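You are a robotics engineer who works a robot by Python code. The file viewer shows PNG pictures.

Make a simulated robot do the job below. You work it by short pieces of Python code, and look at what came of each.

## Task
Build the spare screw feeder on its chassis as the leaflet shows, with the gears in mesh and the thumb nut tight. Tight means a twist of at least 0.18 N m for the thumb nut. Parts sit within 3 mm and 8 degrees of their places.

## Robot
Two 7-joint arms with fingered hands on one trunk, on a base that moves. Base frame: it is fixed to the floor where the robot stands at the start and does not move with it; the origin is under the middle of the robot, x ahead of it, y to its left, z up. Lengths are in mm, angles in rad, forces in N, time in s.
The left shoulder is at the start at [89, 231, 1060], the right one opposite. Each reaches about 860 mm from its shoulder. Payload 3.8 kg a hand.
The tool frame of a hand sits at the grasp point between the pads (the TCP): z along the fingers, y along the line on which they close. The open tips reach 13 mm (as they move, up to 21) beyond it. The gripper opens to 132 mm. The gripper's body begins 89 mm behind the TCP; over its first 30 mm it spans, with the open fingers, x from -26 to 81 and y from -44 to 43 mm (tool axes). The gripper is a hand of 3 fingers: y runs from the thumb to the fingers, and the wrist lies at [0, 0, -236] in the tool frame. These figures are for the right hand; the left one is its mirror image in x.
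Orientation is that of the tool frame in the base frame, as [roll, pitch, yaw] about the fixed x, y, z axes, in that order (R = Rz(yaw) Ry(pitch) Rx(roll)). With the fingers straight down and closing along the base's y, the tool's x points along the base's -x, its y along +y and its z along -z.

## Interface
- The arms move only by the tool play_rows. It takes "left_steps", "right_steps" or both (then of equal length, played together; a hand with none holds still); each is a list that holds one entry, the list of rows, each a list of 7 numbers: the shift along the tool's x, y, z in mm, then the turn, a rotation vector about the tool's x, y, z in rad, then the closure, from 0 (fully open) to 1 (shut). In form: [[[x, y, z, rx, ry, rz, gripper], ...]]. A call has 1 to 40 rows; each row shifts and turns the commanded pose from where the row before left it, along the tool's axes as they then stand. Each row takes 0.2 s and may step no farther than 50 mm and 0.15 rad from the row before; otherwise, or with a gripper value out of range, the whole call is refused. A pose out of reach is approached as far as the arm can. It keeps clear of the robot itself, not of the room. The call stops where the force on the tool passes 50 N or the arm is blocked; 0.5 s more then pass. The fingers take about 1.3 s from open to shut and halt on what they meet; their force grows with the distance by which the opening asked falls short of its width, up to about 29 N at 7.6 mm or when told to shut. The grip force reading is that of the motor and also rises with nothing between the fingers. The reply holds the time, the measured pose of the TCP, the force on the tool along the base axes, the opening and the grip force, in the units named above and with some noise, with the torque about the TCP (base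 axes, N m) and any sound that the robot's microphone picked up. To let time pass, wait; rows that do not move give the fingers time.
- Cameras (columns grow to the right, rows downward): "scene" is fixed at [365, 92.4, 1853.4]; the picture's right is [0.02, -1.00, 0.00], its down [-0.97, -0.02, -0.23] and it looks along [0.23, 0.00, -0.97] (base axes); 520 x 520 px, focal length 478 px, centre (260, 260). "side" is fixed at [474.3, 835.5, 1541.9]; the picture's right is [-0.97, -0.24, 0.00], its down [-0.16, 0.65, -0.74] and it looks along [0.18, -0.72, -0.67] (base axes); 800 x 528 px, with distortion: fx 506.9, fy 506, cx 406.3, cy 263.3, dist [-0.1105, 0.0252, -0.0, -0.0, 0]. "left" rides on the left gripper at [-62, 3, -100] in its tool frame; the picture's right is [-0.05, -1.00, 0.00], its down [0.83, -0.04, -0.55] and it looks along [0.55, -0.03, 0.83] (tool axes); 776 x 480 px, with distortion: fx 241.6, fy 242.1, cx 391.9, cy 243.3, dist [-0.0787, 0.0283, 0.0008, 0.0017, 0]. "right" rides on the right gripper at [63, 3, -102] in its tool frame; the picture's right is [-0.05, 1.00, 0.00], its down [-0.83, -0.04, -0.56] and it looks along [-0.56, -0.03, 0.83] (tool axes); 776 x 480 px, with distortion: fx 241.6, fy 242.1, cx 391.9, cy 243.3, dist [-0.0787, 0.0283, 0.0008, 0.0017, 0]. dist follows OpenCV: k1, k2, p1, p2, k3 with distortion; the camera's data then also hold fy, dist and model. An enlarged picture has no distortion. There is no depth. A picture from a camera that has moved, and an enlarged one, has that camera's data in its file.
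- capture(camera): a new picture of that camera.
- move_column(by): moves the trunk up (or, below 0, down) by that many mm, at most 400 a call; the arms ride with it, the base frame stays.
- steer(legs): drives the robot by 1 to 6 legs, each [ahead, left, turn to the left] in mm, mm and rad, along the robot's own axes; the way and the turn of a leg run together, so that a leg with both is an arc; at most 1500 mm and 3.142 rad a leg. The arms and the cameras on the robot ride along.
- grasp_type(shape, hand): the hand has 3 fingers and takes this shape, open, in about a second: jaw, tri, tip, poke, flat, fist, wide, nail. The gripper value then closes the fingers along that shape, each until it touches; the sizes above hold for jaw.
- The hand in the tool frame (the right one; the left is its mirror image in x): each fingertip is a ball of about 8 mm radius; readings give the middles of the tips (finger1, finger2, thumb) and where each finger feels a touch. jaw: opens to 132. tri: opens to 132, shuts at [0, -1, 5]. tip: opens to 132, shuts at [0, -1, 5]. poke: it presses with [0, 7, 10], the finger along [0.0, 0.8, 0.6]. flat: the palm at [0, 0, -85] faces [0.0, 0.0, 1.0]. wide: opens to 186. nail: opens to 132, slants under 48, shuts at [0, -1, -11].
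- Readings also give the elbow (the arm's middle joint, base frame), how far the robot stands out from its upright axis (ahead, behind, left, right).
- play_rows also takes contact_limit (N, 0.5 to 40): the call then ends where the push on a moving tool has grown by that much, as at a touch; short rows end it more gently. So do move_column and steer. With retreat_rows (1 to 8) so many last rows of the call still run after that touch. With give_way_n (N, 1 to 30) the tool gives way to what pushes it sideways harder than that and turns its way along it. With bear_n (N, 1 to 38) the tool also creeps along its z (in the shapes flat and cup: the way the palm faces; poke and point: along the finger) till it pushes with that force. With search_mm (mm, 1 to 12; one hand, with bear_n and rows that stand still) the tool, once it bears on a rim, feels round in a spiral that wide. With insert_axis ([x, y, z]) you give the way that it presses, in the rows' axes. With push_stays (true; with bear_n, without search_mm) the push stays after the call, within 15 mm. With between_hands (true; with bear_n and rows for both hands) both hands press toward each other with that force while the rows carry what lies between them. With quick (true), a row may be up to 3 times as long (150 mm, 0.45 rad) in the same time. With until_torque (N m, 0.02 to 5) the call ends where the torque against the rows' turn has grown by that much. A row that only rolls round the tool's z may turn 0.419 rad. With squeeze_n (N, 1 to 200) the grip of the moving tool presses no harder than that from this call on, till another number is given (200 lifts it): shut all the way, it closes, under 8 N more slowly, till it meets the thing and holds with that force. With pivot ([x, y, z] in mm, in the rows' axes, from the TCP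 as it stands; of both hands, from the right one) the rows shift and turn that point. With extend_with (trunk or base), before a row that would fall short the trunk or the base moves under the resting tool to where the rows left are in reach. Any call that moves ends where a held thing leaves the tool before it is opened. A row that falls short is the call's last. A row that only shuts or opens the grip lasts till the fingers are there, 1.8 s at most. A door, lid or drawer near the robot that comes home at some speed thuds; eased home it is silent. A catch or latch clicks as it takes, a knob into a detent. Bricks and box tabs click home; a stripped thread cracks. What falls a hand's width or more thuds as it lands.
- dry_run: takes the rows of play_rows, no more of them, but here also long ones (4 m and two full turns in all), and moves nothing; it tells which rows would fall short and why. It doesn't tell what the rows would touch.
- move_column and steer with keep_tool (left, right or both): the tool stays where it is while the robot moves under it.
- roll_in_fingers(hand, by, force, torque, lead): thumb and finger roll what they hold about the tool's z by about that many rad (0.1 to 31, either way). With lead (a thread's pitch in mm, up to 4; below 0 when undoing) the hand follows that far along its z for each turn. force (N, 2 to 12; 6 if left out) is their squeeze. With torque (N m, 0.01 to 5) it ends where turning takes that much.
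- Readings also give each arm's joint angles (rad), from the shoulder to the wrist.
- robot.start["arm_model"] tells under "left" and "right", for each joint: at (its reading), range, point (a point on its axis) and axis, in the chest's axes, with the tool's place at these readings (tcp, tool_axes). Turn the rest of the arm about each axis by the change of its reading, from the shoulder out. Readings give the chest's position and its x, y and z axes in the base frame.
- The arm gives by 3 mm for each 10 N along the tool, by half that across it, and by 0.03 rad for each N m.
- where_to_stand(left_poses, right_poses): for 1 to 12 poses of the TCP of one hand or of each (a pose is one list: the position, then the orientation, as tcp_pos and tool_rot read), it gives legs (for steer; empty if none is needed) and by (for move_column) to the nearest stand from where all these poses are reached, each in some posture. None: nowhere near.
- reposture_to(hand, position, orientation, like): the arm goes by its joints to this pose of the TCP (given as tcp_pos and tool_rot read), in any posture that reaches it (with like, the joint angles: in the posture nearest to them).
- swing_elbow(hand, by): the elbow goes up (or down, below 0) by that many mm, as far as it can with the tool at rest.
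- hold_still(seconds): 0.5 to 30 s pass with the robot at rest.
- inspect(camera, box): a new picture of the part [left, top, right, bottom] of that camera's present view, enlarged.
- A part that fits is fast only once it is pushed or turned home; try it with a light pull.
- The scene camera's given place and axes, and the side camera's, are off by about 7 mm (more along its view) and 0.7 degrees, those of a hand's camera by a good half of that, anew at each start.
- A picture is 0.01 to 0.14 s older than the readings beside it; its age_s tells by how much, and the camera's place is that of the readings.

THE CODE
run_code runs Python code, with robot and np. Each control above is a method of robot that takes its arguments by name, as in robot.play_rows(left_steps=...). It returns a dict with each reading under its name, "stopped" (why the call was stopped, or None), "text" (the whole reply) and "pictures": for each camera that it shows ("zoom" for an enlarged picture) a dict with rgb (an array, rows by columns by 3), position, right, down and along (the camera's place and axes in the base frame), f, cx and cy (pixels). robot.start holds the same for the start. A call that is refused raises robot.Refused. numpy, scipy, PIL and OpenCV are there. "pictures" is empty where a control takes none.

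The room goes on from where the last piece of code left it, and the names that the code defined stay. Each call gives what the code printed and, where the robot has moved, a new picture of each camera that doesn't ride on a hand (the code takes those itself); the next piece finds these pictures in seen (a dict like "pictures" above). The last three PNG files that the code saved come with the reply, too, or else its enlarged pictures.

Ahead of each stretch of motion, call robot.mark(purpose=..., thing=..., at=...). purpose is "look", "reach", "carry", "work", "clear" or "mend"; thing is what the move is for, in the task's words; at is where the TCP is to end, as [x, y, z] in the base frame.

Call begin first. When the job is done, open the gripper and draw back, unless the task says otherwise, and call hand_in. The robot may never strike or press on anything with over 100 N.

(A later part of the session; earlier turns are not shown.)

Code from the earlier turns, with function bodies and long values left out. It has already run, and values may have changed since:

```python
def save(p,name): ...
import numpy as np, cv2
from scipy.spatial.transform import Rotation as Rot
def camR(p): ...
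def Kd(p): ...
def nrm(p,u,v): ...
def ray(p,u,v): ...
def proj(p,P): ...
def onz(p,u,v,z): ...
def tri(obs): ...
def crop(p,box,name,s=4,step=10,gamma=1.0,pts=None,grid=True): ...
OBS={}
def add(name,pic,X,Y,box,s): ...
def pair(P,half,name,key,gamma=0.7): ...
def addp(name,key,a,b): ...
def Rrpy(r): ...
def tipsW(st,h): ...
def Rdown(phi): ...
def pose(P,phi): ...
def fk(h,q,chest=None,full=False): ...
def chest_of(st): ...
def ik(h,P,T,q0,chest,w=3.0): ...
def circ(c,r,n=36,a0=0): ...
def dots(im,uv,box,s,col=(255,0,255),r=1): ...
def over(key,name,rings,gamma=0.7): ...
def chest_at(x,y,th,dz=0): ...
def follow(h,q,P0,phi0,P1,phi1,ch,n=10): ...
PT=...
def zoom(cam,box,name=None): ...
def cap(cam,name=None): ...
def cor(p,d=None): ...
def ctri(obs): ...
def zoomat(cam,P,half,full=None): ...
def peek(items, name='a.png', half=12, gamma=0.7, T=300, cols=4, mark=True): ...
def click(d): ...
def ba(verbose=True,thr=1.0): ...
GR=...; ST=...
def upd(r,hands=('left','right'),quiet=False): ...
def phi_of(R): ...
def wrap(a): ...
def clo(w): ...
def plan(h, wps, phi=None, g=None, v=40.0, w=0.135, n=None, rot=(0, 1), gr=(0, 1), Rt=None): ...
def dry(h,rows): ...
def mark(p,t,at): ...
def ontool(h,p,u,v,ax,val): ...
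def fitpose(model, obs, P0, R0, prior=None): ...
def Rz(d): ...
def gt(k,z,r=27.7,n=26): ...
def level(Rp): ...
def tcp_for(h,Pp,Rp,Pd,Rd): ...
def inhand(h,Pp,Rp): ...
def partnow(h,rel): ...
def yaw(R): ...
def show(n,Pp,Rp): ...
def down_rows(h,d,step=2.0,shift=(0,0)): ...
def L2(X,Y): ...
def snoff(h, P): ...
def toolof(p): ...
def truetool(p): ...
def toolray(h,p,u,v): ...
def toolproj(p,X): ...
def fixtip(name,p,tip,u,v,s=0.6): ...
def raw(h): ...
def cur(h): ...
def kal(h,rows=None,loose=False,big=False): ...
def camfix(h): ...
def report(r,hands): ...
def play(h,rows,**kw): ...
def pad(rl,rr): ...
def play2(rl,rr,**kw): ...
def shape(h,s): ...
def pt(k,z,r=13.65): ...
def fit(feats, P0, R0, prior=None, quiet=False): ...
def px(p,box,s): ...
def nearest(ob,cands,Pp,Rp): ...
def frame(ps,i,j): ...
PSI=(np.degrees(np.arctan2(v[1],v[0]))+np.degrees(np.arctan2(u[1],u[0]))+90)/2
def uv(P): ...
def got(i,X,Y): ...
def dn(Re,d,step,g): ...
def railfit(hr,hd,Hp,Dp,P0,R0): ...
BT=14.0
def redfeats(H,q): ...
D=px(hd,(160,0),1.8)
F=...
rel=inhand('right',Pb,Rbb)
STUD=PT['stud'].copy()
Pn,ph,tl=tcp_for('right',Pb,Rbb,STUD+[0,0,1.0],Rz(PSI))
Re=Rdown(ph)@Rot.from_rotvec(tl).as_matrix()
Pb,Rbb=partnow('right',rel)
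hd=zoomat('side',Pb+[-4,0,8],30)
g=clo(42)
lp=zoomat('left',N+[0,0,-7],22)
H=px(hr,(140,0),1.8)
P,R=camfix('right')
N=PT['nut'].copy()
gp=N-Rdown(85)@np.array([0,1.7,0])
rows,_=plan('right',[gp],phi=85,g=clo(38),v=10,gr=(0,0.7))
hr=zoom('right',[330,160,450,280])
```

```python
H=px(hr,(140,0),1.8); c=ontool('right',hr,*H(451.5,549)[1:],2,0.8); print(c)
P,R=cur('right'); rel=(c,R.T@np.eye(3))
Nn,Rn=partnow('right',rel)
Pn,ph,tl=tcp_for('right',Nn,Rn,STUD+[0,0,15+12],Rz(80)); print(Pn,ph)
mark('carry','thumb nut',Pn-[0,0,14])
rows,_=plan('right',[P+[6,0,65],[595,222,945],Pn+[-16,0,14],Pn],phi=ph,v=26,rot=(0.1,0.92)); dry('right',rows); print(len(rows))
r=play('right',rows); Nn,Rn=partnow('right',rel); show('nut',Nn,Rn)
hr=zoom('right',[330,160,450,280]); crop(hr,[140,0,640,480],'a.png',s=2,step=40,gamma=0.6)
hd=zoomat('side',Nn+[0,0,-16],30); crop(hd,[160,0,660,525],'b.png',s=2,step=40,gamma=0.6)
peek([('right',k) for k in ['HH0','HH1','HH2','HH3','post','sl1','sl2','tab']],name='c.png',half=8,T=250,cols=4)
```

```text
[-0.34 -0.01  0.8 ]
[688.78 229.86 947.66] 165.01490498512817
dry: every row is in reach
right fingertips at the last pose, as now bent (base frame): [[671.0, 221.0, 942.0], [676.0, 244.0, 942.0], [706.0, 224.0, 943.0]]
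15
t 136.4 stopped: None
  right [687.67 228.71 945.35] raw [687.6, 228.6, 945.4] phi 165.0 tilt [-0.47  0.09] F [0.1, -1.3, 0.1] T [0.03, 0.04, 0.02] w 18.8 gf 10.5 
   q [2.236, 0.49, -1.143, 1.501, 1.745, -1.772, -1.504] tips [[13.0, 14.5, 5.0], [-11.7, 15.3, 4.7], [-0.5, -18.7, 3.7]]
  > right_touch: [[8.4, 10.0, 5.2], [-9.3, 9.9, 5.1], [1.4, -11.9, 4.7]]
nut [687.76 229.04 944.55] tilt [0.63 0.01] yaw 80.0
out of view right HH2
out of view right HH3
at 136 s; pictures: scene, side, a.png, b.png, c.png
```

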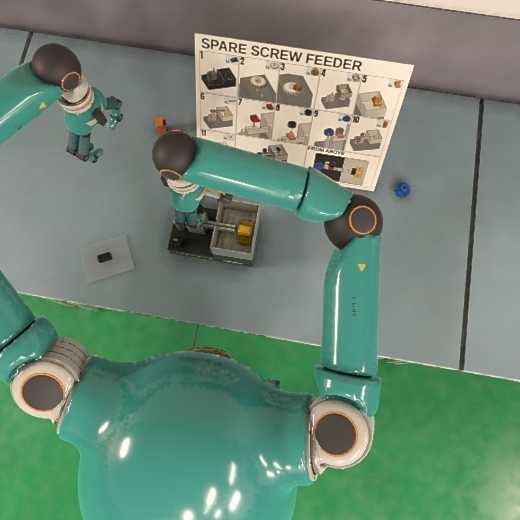

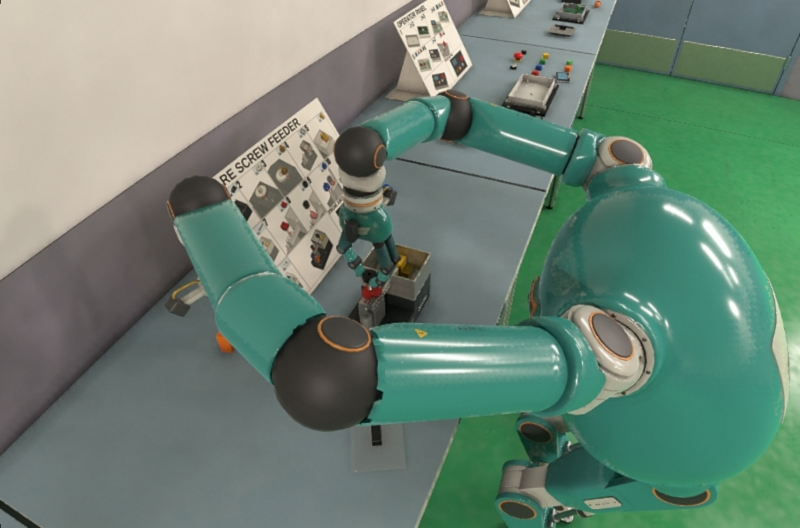

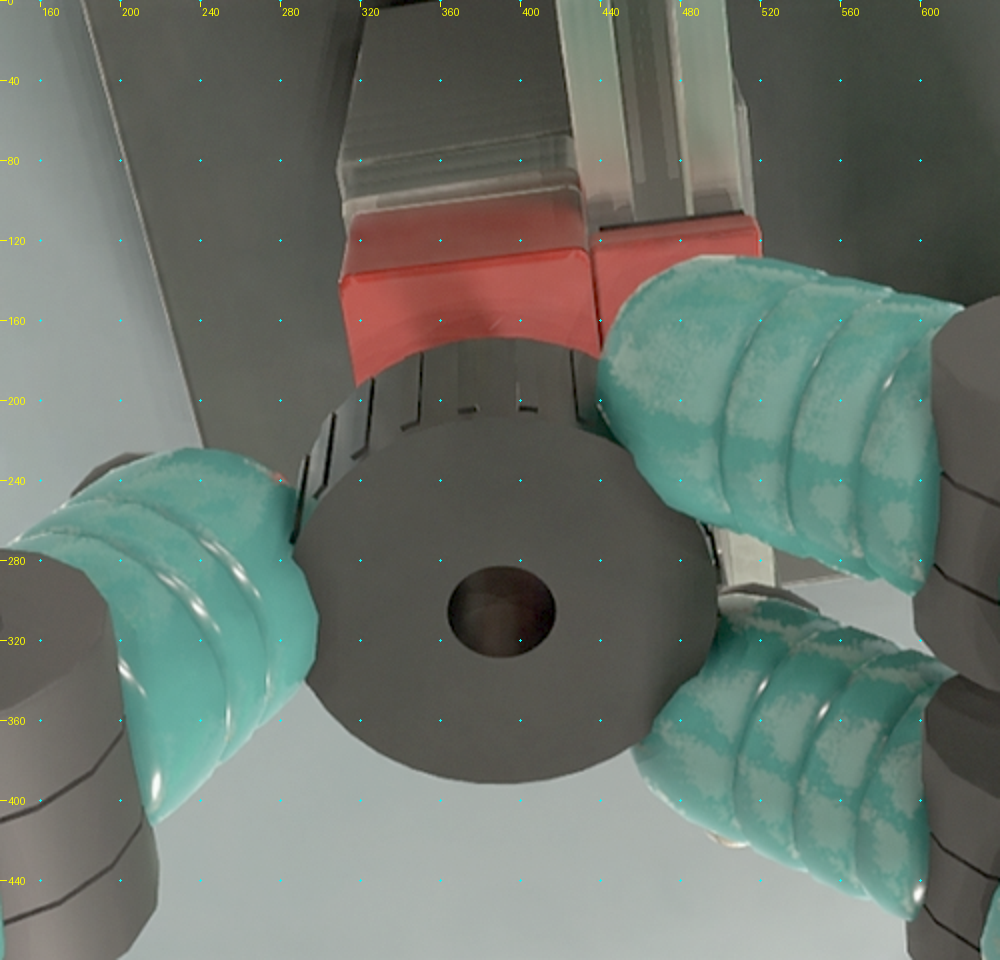

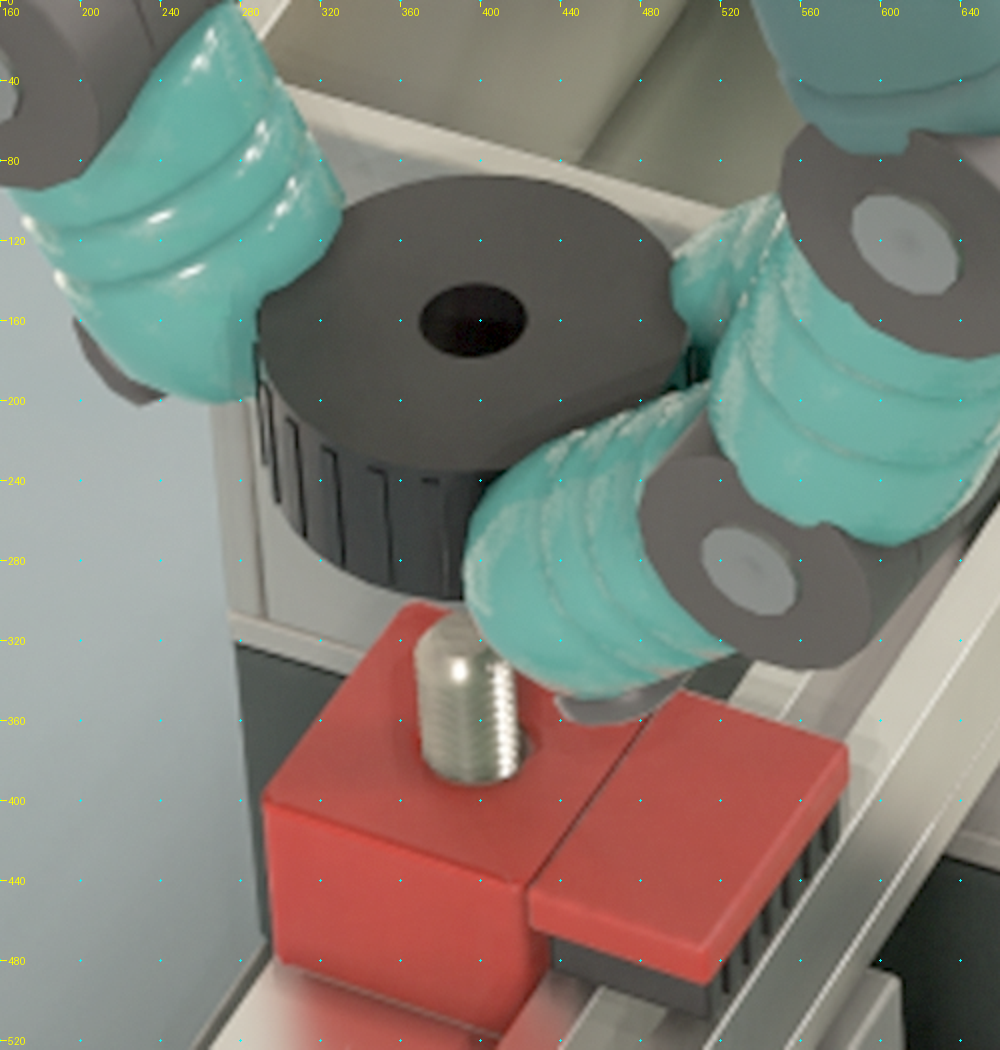

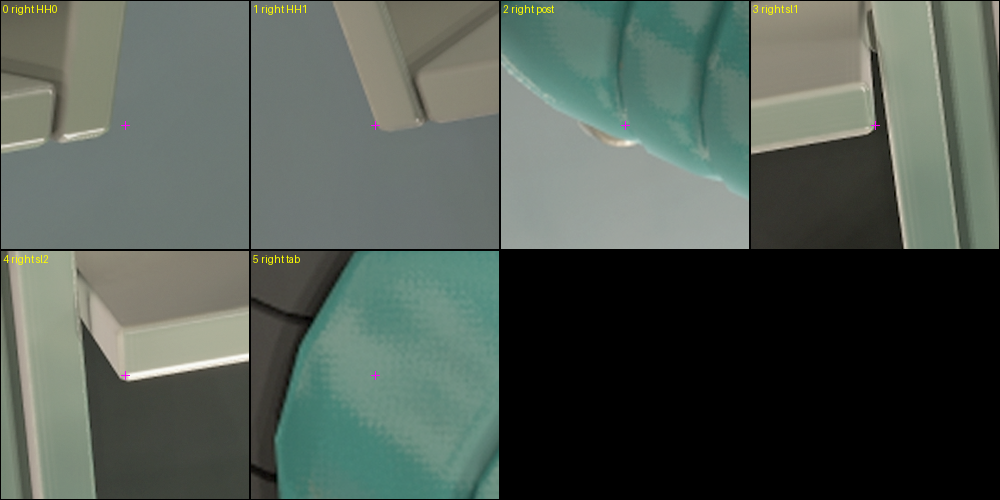

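```python
click({0:(109,134),1:(379,134),3:(875,132),4:(122,381)}); ba(False); camfix('right')
H=px(hr,(140,0),2); D=px(hd,(160,0),2)
top=([0,0,0],13); 
F=[('p',[0,0,0],H(501.5,611)),('p',[0,0,0],D(473,320)),('c',top,H(500,784)),('c',top,H(719,595)),('c',top,H(340,722)),('c',top,H(500,417)),('c',top,H(340,487)),('c',top,D(480,175)),('c',top,D(640,226)),('c',top,D(460,472)),('c',top,D(290,390)),
('c',([0,0,-11],13),H(500,337)),('c',([0,0,-11],13),H(400,362)),('c',([0,0,-11],13),D(450,601)),('c',([0,0,-11],13),D(340,568))]
Nn,Rn=fit(F,Nn,Rn,prior=[9,9,9,.3,.3,0.001]); show('nut',Nn,Rn); rel=inhand('right',Nn,Rn); STUD=PT['stud'].copy(); print(STUD,rel[0])
Pn,ph,tl=tcp_for('right',Nn,Rn,STUD+[0,0,15+2],level(Rn)); print(Pn,ph,np.degrees(tl))
rows,_=plan('right',[Pn],phi=ph,Rt=tl,v=3.5); Re=Rdown(ph)@Rot.from_rotvec(tl).as_matrix()
rows+=[[0,0,0,0,0,0,1.0]]+dn(Re,10,1.25,1.0)
r=play('right',rows,contact_limit=2.5); Nn,Rn=partnow('right',rel); show('nut',Nn,Rn)
hr=zoom('right',[330,160,450,280]); crop(hr,[140,0,640,480],'a.png',s=2,step=40,gamma=0.6)
hd=zoomat('side',STUD+[0,0,4],30); crop(hd,[160,0,660,525],'b.png',s=2,step=40,gamma=0.6);
```

```text
errs [0.18 0.28 0.32 0.14 0.32 0.18 0.3  0.08 0.21 0.02 0.42 0.05 0.14 0.11 0.09] sd [0.1  0.07 0.09 0.54 1.45 0.06]
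nut [687.18 228.42 945.06] tilt [-1.94 -0.12] yaw 80.0
[688.85 230.19 919.9 ] [-0.21  0.14  0.27]
[688.94 229.95 937.17] 165.00887302931844 [-2.26  0.64 -0.01]
t 139.7 stopped: stopped in row 13 (right hand): the force on the tool changed by as much as was asked; the commanded pose now lies on the row's line, as far along as the tool got
  right [688.88 230.08 928.84] raw [689.3, 230.5, 929.0] phi 165.0 tilt [-2.01  0.21] F [0.7, -0.3, -0.8] T [-0.03, -0.04, 0.0] w 18.7 gf 9.2 
   q [2.241, 0.487, -1.18, 1.48, 1.766, -1.747, -1.52] tips [[13.0, 14.5, 5.0], [-11.7, 15.3, 4.7], [-0.5, -18.7, 3.7]]
  > right_touch: [[8.1, 8.4, 4.9], [-9.5, 9.7, 5.2], [0.3, -13.5, 3.6]]
nut [688.78 230.31 928.58] tilt [-0.34 -0.25] yaw 80.0
at 140 s; pictures: scene, side, a.png, b.png
```

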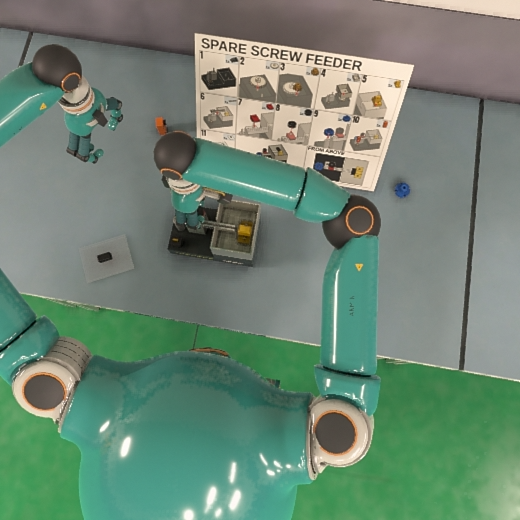

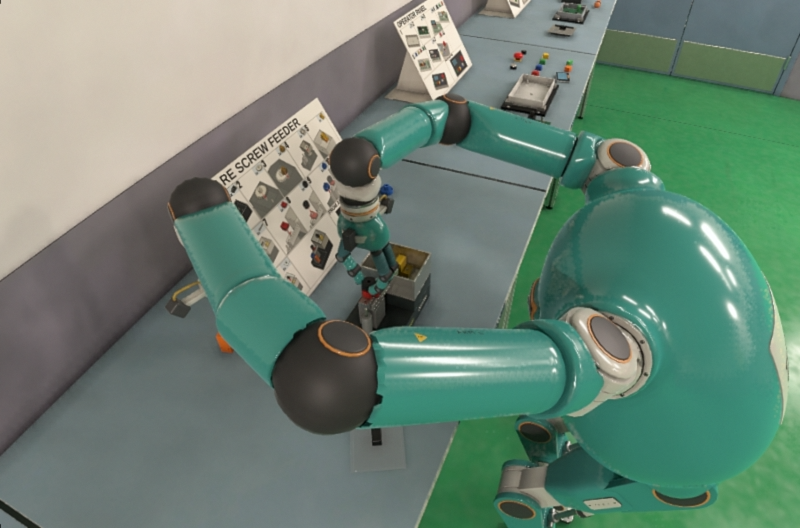

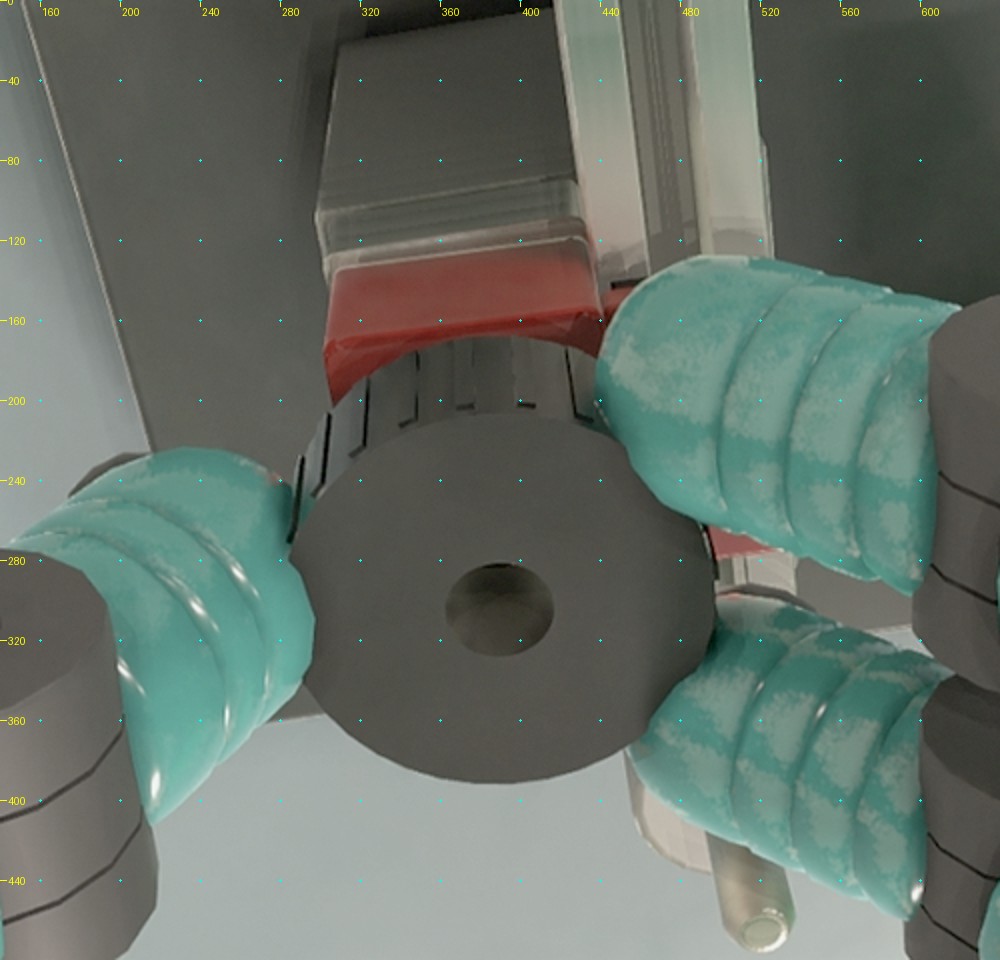

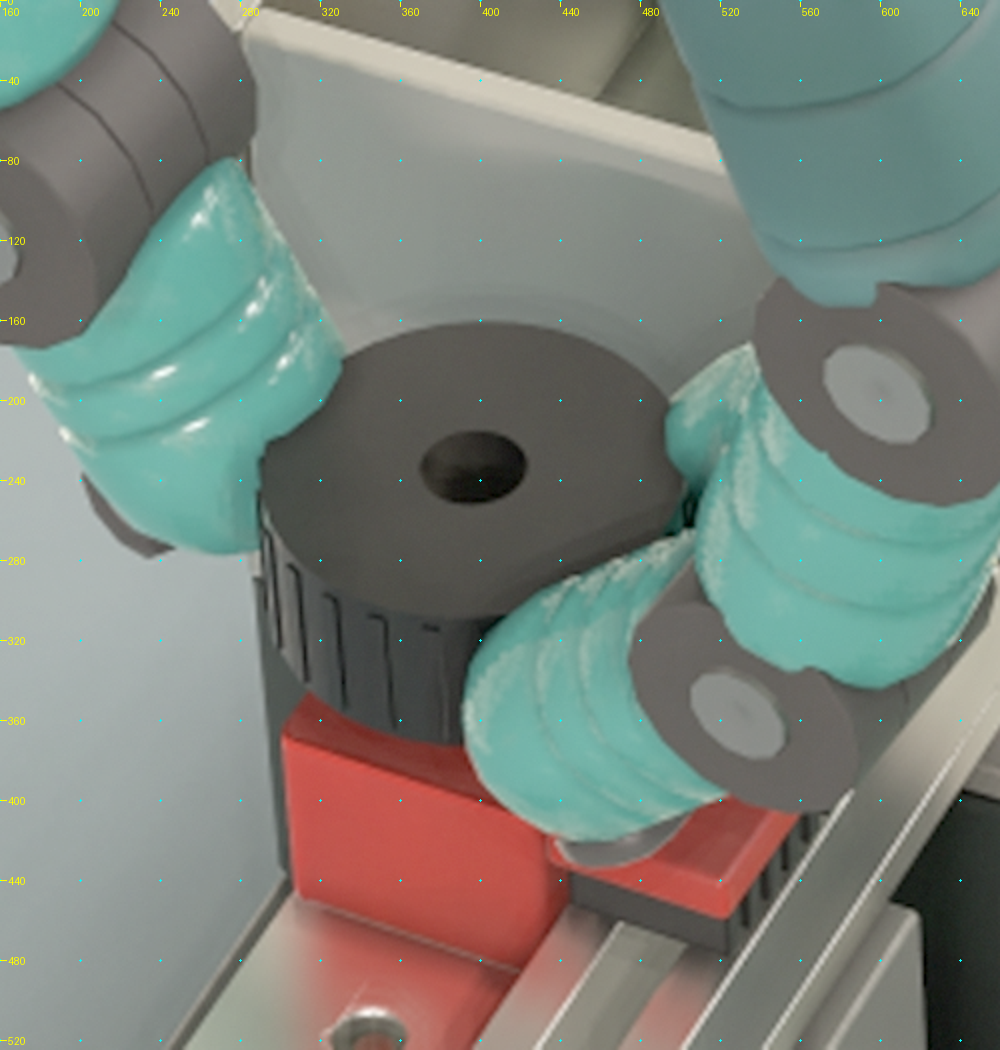

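```python
mark('work','thumb nut',np.r_[STUD[:2],925.6]); P,R=cur('right')
rows,_=plan('right',[np.r_[STUD[:2],P[2]-0.3]],phi=165,n=2); r=play('right',rows)
r=robot.roll_in_fingers(hand='right',by=6.3,force=6,torque=0.22,lead=1.0); upd(r,quiet=True); kal('right',big=True); report(r,('right',)); print([k for k in r if k not in robot.start])
hr=zoom('right',[330,160,450,280]); crop(hr,[140,0,640,480],'a.png',s=1.6,step=40,gamma=0.6)
hd=zoomat('side',STUD+[0,0,4],30); crop(hd,[160,0,660,525],'b.png',s=2,step=40,gamma=0.6);
```

```text
t 140.2 stopped: None
  right [688.65 230.29 928.94] raw [688.8, 230.7, 929.0] phi 164.9 tilt [-0.49  0.22] F [3.1, -1.2, -0.1] T [0.0, -0.01, 0.0] w 18.3 gf 10.1 
   q [2.244, 0.492, -1.18, 1.51, 1.749, -1.737, -1.499] tips [[13.0, 14.5, 5.0], [-11.7, 15.3, 4.7], [-0.5, -18.7, 3.7]]
  > right_touch: [[7.8, 8.5, 4.9], [-9.0, 10.2, 4.8], [1.3, -13.4, 4.1]]
t 158.9 stopped: None
  right [686.94 230.43 928.42] raw [687.5, 229.9, 928.0] phi -13.8 tilt [-0.23  0.11] F [1.0, 1.3, 0.2] T [0.0, 0.01, -0.01] w 26.7 gf 0.0 
   q [2.14, 0.436, -1.016, 1.515, 1.62, -1.873, 1.642] tips [[12.6, 21.2, 5.5], [-11.7, 21.8, 6.2], [0.2, -23.0, 3.9]]
  > left_mean force: [-0.02, 0.03, -0.04]
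  > right_mean force: [0.05, -0.07, 0.02]
  > fingers rolled: 6.301
  > strokes: 3
['left_mean force', 'right_mean force', 'fingers rolled', 'strokes']
at 159 s; pictures: scene, side, a.png, b.png
```

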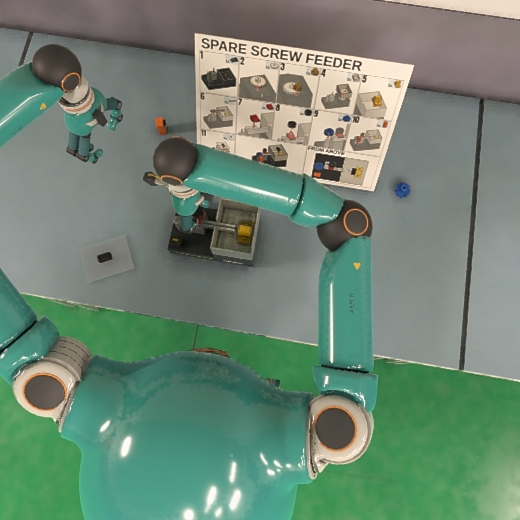

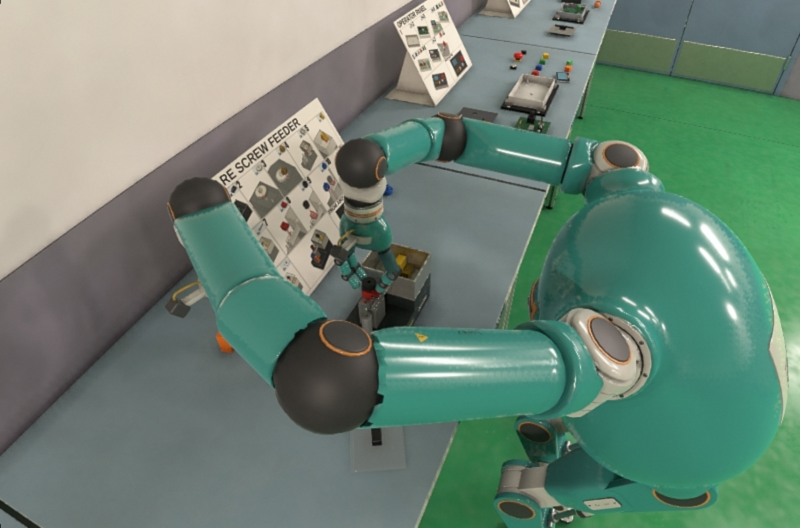

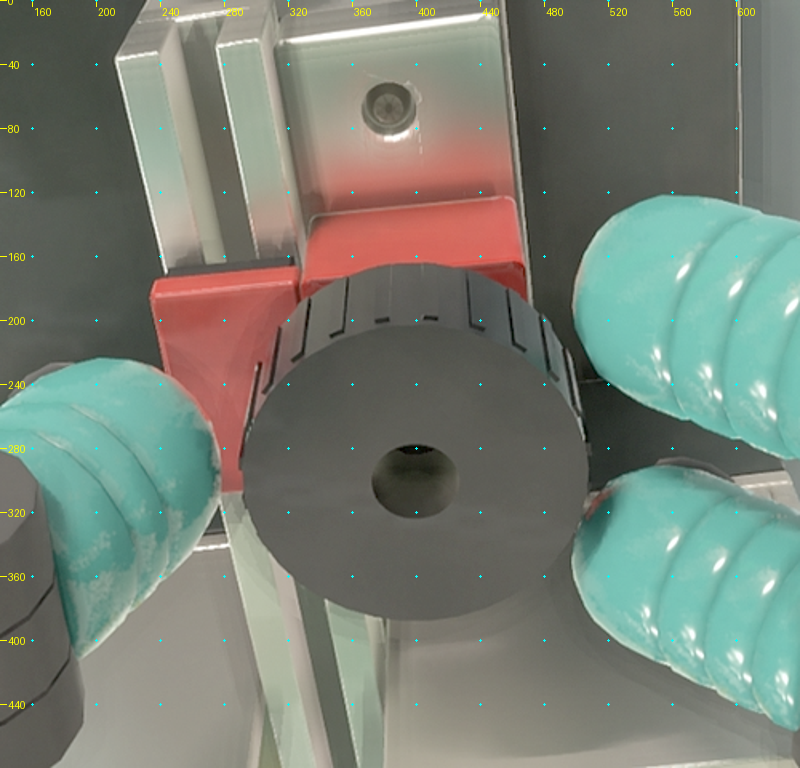

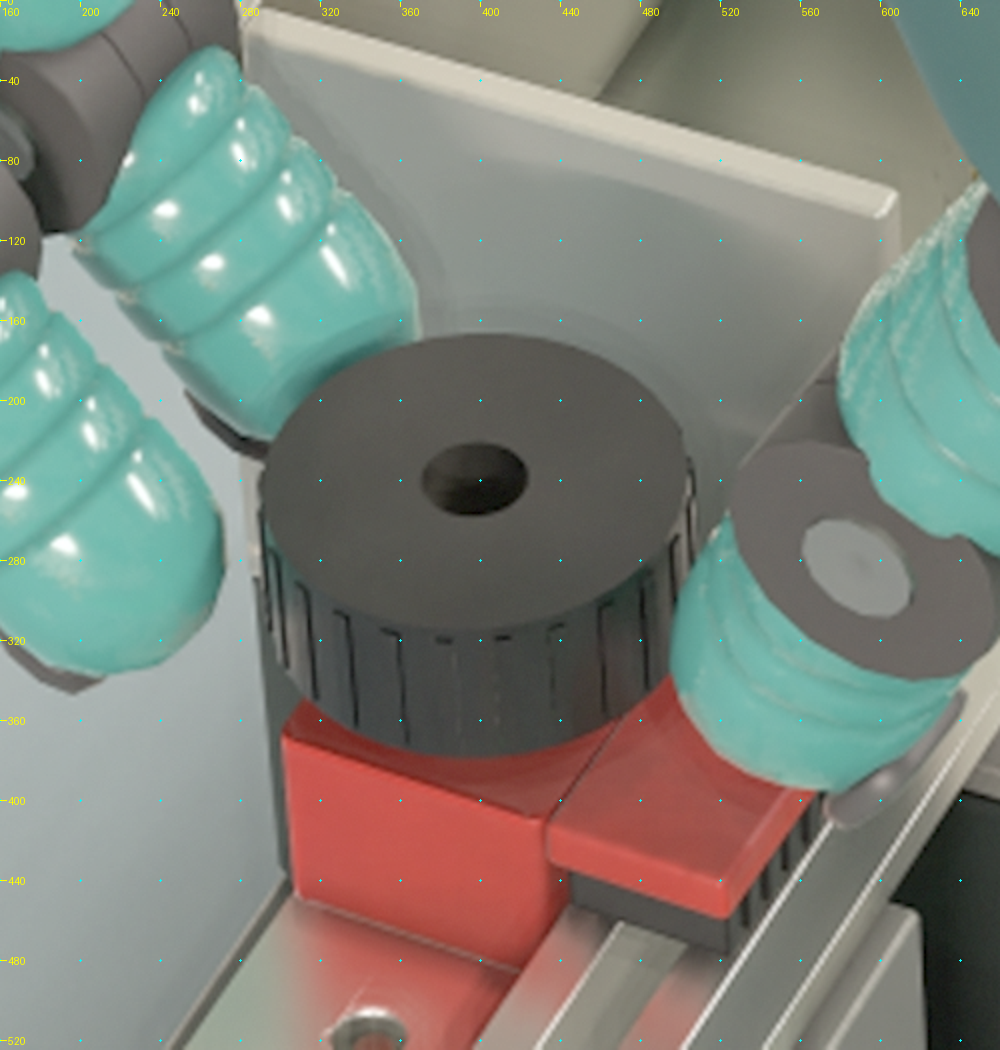

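```python
H=px(hr,(140,0),1.6); D=px(hd,(160,0),2)
def ntop(ob):
    o,d=ray(cor(ob[0]),ob[1],ob[2]); t=((STUD-o)[:2]@d[:2])/(d[:2]@d[:2]); return o+t*d
n1=ntop(D(475,479)); print(n1)
OBS['dowel'].append(H(389,108)); OBS['nut1']=[H(415,481),D(475,479)]; ba(False); P,R=camfix('right'); print(P,PT['nut1'],R.T@(PT['nut1']-P))
c=R.T@(np.r_[STUD[:2],n1[2]]-P); print(c)
GR['right']=clo(27)
if np.hypot(c[0],c[1])>0.9: r=play('right',[[c[0],c[1],0,0,0,0,GR['right']]])
r=robot.roll_in_fingers(hand='right',by=21,force=7,torque=0.27,lead=1.0); upd(r,quiet=True); kal('right',big=True); report(r,('right',))
hr=zoom('right',[330,160,450,280]); crop(hr,[140,0,640,480],'a.png',s=1.6,step=40,gamma=0.6)
hd=zoomat('side',STUD+[0,0,4],30); crop(hd,[160,0,660,525],'b.png',s=2,step=40,gamma=0.6);
```

```text
[688.95 230.22 927.73]
[687.57 230.7  928.84] [688.73 230.75 928.2 ] [0.33 1.11 0.64]
[-0.19  1.36  1.11]
t 159.6 stopped: None
  right [688.89 230.35 928.68] raw [688.8, 231.2, 927.7] phi -13.8 tilt [-0.19  0.11] F [-0.1, 0.5, -0.4] T [0.0, 0.03, 0.02] w 26.8 gf 0.0 
   q [2.14, 0.443, -1.042, 1.513, 1.628, -1.847, 1.635] tips [[12.6, 21.2, 5.5], [-11.7, 21.8, 6.2], [0.2, -23.0, 3.9]]
t 236.1 stopped: None
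  right [689.56 230.55 923.12] raw [689.2, 230.4, 922.5] phi 36.6 tilt [0.24 0.31] F [0.5, -0.3, 0.5] T [-0.01, 0.02, -0.02] w 26.2 gf 0.0 
   q [2.004, 0.351, -0.852, 1.52, 1.447, -2.011, 0.75] tips [[12.6, 21.2, 5.5], [-12.1, 21.0, 5.3], [0.3, -22.7, 3.6]]
  > left_mean force: [0.07, -0.05, -0.03]
  > right_mean force: [-0.22, 0.09, 0.01]
  > fingers rolled: 17.959
  > strokes: 8
at 236 s; pictures: scene, side, a.png, b.png
```

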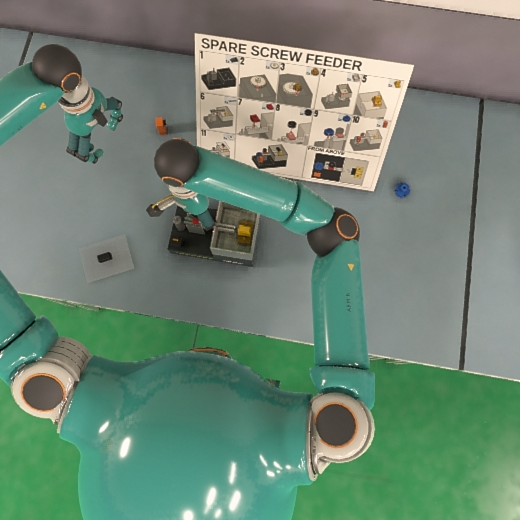

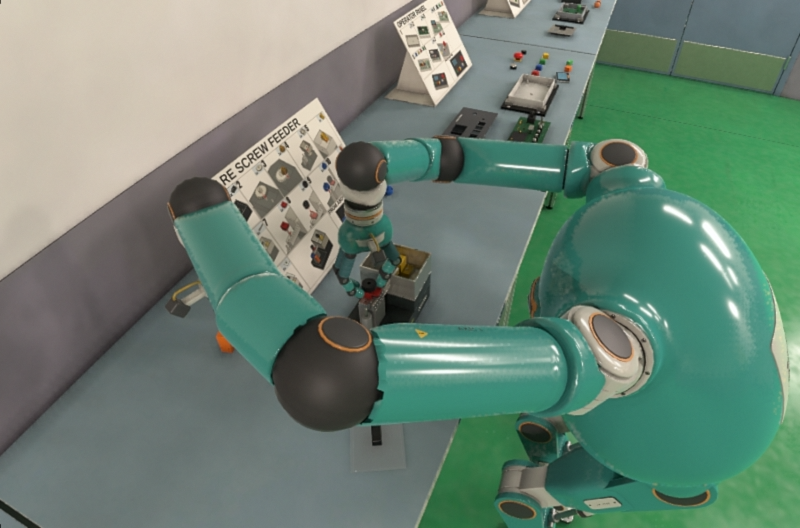

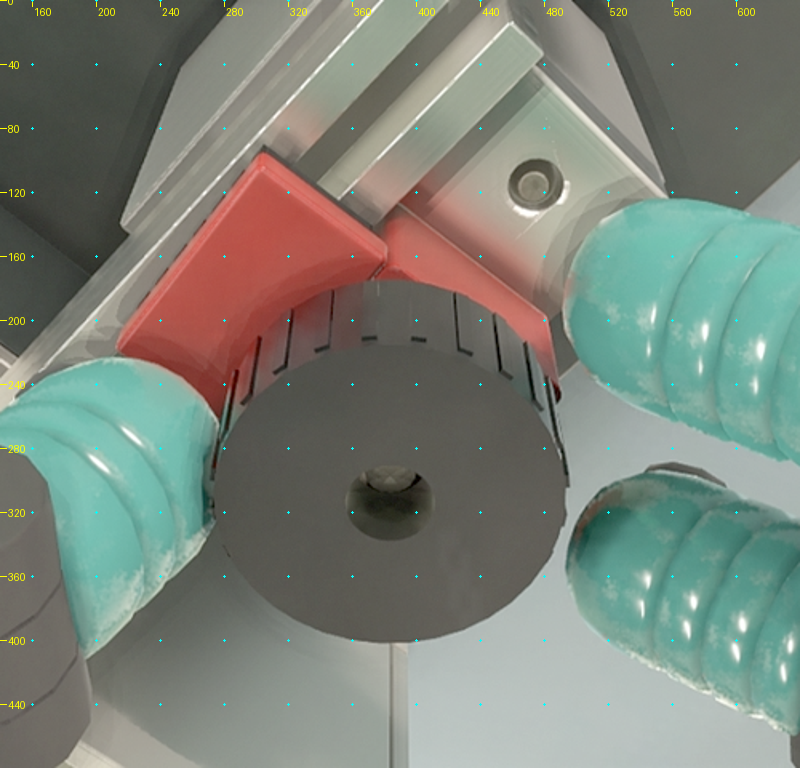

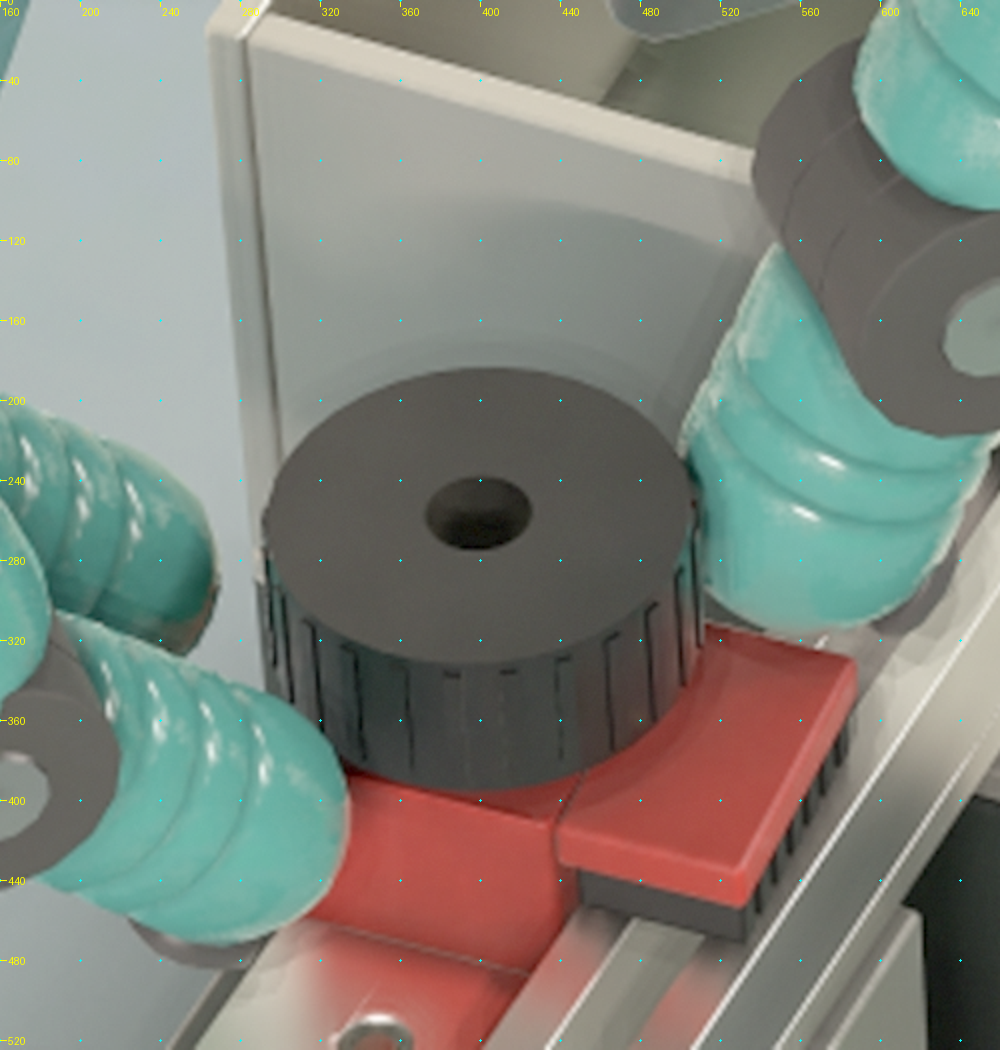

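```python
print(r['text'][-900:])
H=px(hr,(140,0),1.6); D=px(hd,(160,0),2)
print('nut top',ntop(D(479,513)))
OBS['dowel'].append(H(535,185)); OBS['k_fr'].append(H(120,222)); OBS['nut2']=[H(390,503),D(479,513)]; ba(False); P,R=camfix('right'); print(P,PT['nut2'],R.T@(PT['nut2']-P))
F=[('p',[-20.8,9.8,BT],H(261,157)),('p',[-20.8,-9.8,BT],H(116,349)),('p',[-20.8,9.8,BT],D(746,874)),('p',[-20.8,-9.8,BT],D(856,659)),('p',[-8.4,9.8,BT],D(553,822)),('p',[9.8,9.8,0],H(546,316))]
Pb,Rbb=fit(F,np.r_[STUD[:2],896.3],Rz(PSI),prior=[.4,.4,.4,.01,.01,.3]); show('red',Pb,Rbb)
peek([('side',k) for k in ['HH1','w_fl','post','bb_fr']]+[('scene',k) for k in ['bt_fl','bt_bl','HH0','tab']],name='c.png',half=8,T=250,cols=4)
lp=zoomat('left',STUD+[0,0,-6],24); crop(lp,[140,0,640,480],'b.png',s=2,step=40,gamma=0.6);
```

```text
ertips: [[-12.2, 30.1, -11.6], [11.0, 30.0, -10.1], [-0.2, -31.3, -12.2]]
left_joint angles: [2.55, 1.351, -1.892, 1.529, -1.133, 1.536, 0.243]
left_elbow: [593.1, 606.8, 1195.0]
right_tcp_pos: [689.2, 230.4, 922.5]
right_tool_rot: [3.134, -0.003, 2.21]
right_force: [0.5, -0.3, 0.5]
right_mean force: [-0.22, 0.09, 0.01]
right_ft_torque: [-0.01, 0.02, -0.02]
right_grip_width: 26.2
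right_grasp_force: 0.0
right_shape: tip
right_fingertips: [[12.6, 21.2, 5.5], [-12.1, 21.0, 5.3], [0.3, -22.7, 3.6]]
right_joint angles: [2.004, 0.351, -0.852, 1.52, 1.447, -2.011, 0.75]
right_elbow: [608.5, -30.9, 1033.5]
trunk travel left (down, up): [-344.0, 138.0]
robot x, y, heading: [229.7, 212.8, -0.157]
stands out: [634.0, 280.0, 520.0, 305.0]
chest position: [276.5, 207.7, 1043.5]
chest axes: [[0.8595, -0.1365, -0.4926], [0.1568, 0.9876, 0.0], [0.4865, -0.0773, 0.8703]]
fingers rolled: 17.959
strokes: 8
nut top [688.9  230.21 924.79]
[689.31 230.83 923.57] [688.95 230.03 924.62] [-0.43 -0.76 -1.06]
 errs [0.26 0.22 0.17 0.31 0.26 0.26] sd [0.14 0.17 0.25 0.45 0.38 0.35]
red [689.05 230.3  896.07] tilt [0.29 0.44] yaw -5.4
at 236 s; pictures: c.png, b.png
```

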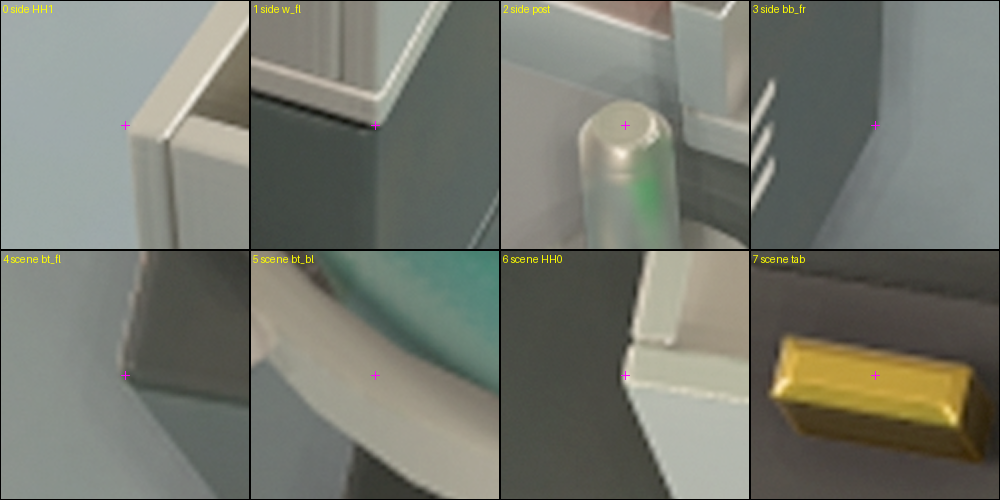

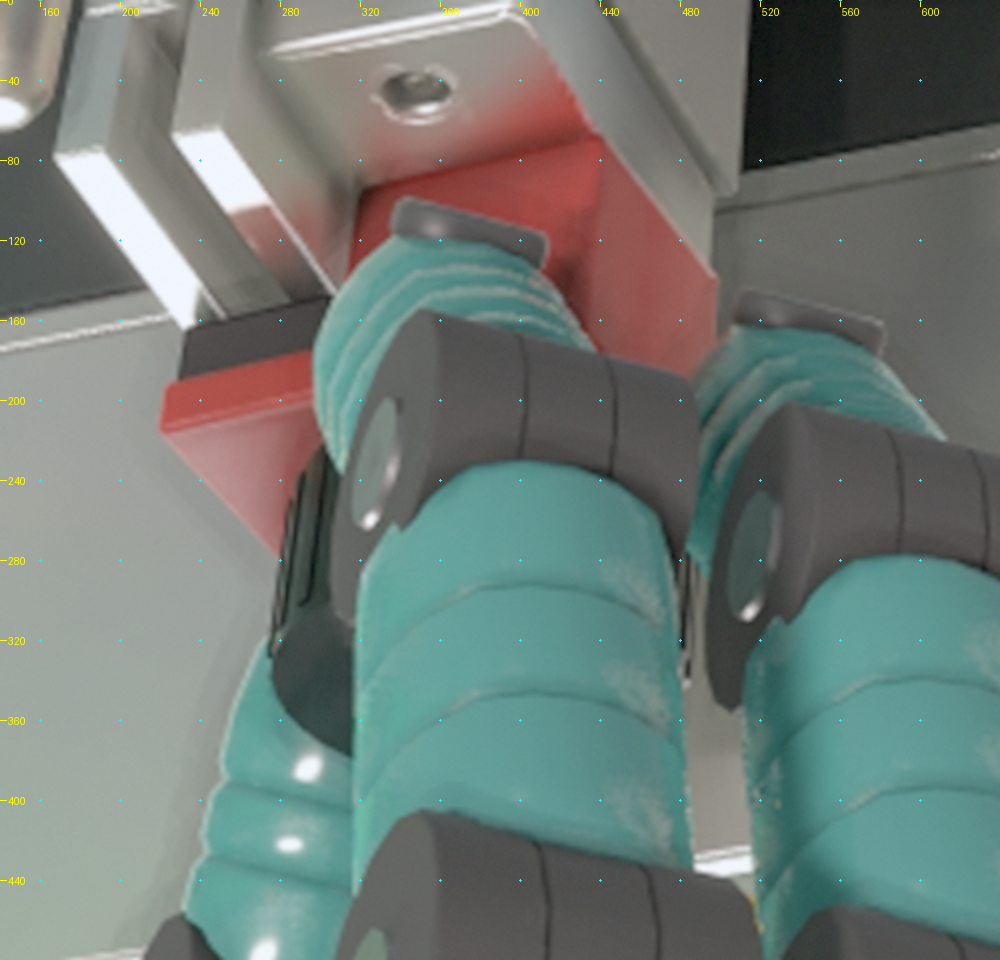

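```python
import inspect as _i
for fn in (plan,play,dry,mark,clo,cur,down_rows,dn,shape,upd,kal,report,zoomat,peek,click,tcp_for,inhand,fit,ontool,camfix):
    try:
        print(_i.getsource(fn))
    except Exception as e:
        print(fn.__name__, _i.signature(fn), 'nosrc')
print(cur('right'), GR)
z1=zoomat('side',STUD,45)
```

```text
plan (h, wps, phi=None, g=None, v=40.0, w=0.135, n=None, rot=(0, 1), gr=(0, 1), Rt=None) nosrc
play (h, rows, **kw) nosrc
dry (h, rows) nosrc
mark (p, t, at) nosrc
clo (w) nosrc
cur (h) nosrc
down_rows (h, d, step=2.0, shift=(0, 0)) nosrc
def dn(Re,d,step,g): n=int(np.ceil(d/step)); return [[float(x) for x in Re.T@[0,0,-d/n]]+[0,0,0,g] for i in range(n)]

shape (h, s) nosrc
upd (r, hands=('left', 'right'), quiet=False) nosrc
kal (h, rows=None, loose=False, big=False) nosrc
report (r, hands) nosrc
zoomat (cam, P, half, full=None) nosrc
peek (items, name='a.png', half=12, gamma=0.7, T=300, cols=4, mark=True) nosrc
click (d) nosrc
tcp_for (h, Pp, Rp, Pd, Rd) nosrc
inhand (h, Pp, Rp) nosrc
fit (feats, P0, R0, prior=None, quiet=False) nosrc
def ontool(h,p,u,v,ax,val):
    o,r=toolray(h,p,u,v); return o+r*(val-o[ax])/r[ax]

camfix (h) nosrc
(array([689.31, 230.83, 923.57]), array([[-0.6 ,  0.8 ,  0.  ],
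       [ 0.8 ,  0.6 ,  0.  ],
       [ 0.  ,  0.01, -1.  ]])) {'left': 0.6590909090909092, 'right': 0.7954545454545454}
at 236 s; pictures: 637_zoom.png
```

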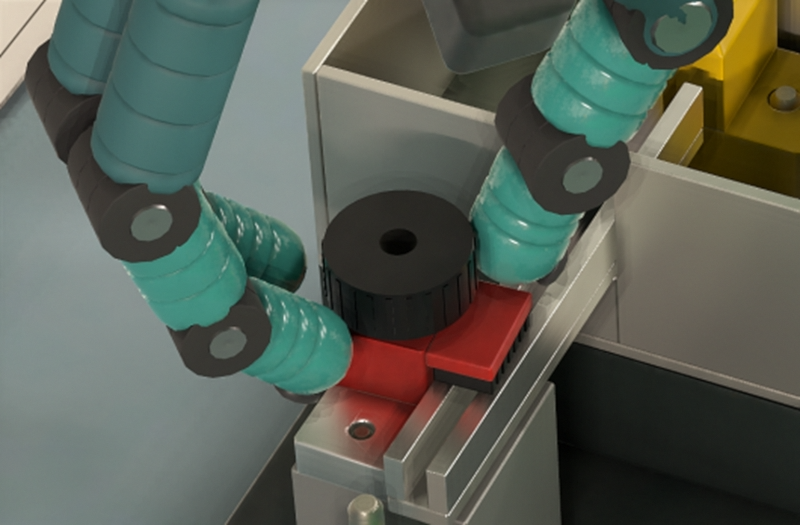

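```python
z2=zoomat('side',STUD+np.array([0,0,-6]),22)
pr=cap('right','r.png')
rows,Pp=plan('right',[[STUD[0],STUD[1],926.5]],phi=36.6,g=GR['right'])
print(np.round(rows,3),Pp)
print(ST.keys() if hasattr(ST,'keys') else ST)
for k in ('right',):
    print(ST[k])
```

```text
[[-0.24 -0.74 -2.93  0.01 -0.   -0.    0.8 ]] [[689.31 230.83 923.57]
 [688.85 230.19 926.5 ]]
dict_keys(['stopped', 'text', 'clock', 'left_tcp_pos', 'left_tool_rot', 'left_force', 'left_ft_torque', 'left_grip_width', 'left_grasp_force', 'left_shape', 'left_fingertips', 'left_joint angles', 'left_elbow', 'right_tcp_pos', 'right_tool_rot', 'right_force', 'right_ft_torque', 'right_grip_width', 'right_grasp_force', 'right_shape', 'right_fingertips', 'right_joint angles', 'right_elbow', 'trunk travel left (down, up)', 'robot x, y, heading', 'stands out', 'chest position', 'chest axes', 'pictures', 'arm_model', "left joints allow a turn about the tool's z of", 'left_touch', 'stopped in row 6 (left hand)', 'left_mean force', 'right_mean force', 'stopped in row 5 (left hand)', 'stopped in row 8 (left hand)', 'stopped in row 2 (left hand)', "right joints allow a turn about the tool's z of", 'right_touch', 'stopped in row 8 (right hand)', 'stopped in row 15 (right hand)', 'stopped in row 10 (right hand)', 'stopped in row 16 (right hand)', 'stopped in row 13 (right hand)', 'fingers rolled', 'strokes'])
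Traceback (most recent call last):
  File "code104", line 7, in <module>
    print(ST[k])
          ~~^^^
KeyError: 'right'
at 236 s; pictures: r.png
```

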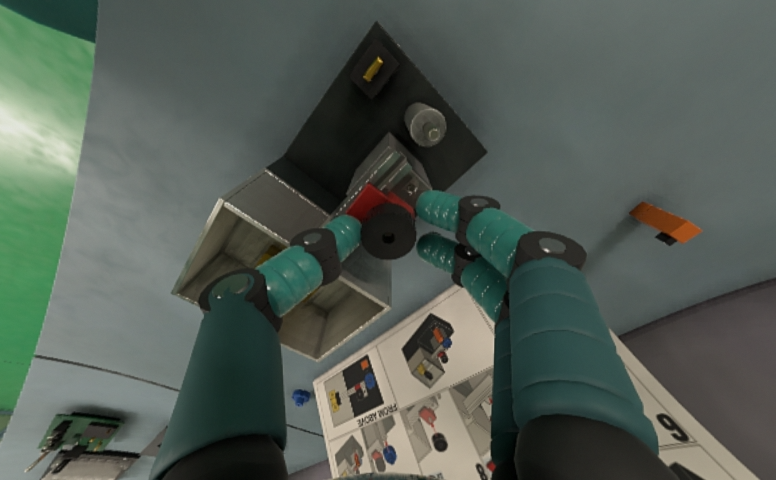

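```python
print(ST['text'])
rows,Pp=plan('right',[[STUD[0],STUD[1],926.5]],phi=36.6,g=GR['right'])
turn=[[0,0,0,0,0,0.14,GR['right']]]*14
print(dry('right',rows+turn))
z2=zoomat('side',STUD+np.array([0,0,-6]),22)
```

```text
clock: 236.1
left_tcp_pos: [829.6, 420.5, 962.3]
left_tool_rot: [3.141, 0.009, -2.094]
left_force: [0.4, -0.7, 0.4]
left_mean force: [0.07, -0.05, -0.03]
left_ft_torque: [-0.02, -0.01, -0.02]
left_grip_width: 42.6
left_grasp_force: 0.0
left_shape: nail
left_fingertips: [[-12.2, 30.1, -11.6], [11.0, 30.0, -10.1], [-0.2, -31.3, -12.2]]
left_joint angles: [2.55, 1.351, -1.892, 1.529, -1.133, 1.536, 0.243]
left_elbow: [593.1, 606.8, 1195.0]
right_tcp_pos: [689.2, 230.4, 922.5]
right_tool_rot: [3.134, -0.003, 2.21]
right_force: [0.5, -0.3, 0.5]
right_mean force: [-0.22, 0.09, 0.01]
right_ft_torque: [-0.01, 0.02, -0.02]
right_grip_width: 26.2
right_grasp_force: 0.0
right_shape: tip
right_fingertips: [[12.6, 21.2, 5.5], [-12.1, 21.0, 5.3], [0.3, -22.7, 3.6]]
right_joint angles: [2.004, 0.351, -0.852, 1.52, 1.447, -2.011, 0.75]
right_elbow: [608.5, -30.9, 1033.5]
trunk travel left (down, up): [-344.0, 138.0]
robot x, y, heading: [229.7, 212.8, -0.157]
stands out: [634.0, 280.0, 520.0, 305.0]
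chest position: [276.5, 207.7, 1043.5]
chest axes: [[0.8595, -0.1365, -0.4926], [0.1568, 0.9876, 0.0], [0.4865, -0.0773, 0.8703]]
fingers rolled: 17.959
strokes: 8
dry: every row is in reach
right fingertips at the last pose, as now bent (base frame): [[706.0, 213.0, 921.0], [683.0, 207.0, 921.0], [684.0, 252.0, 922.0]]
None
at 236 s; pictures: scene, side, 643_zoom.png
```

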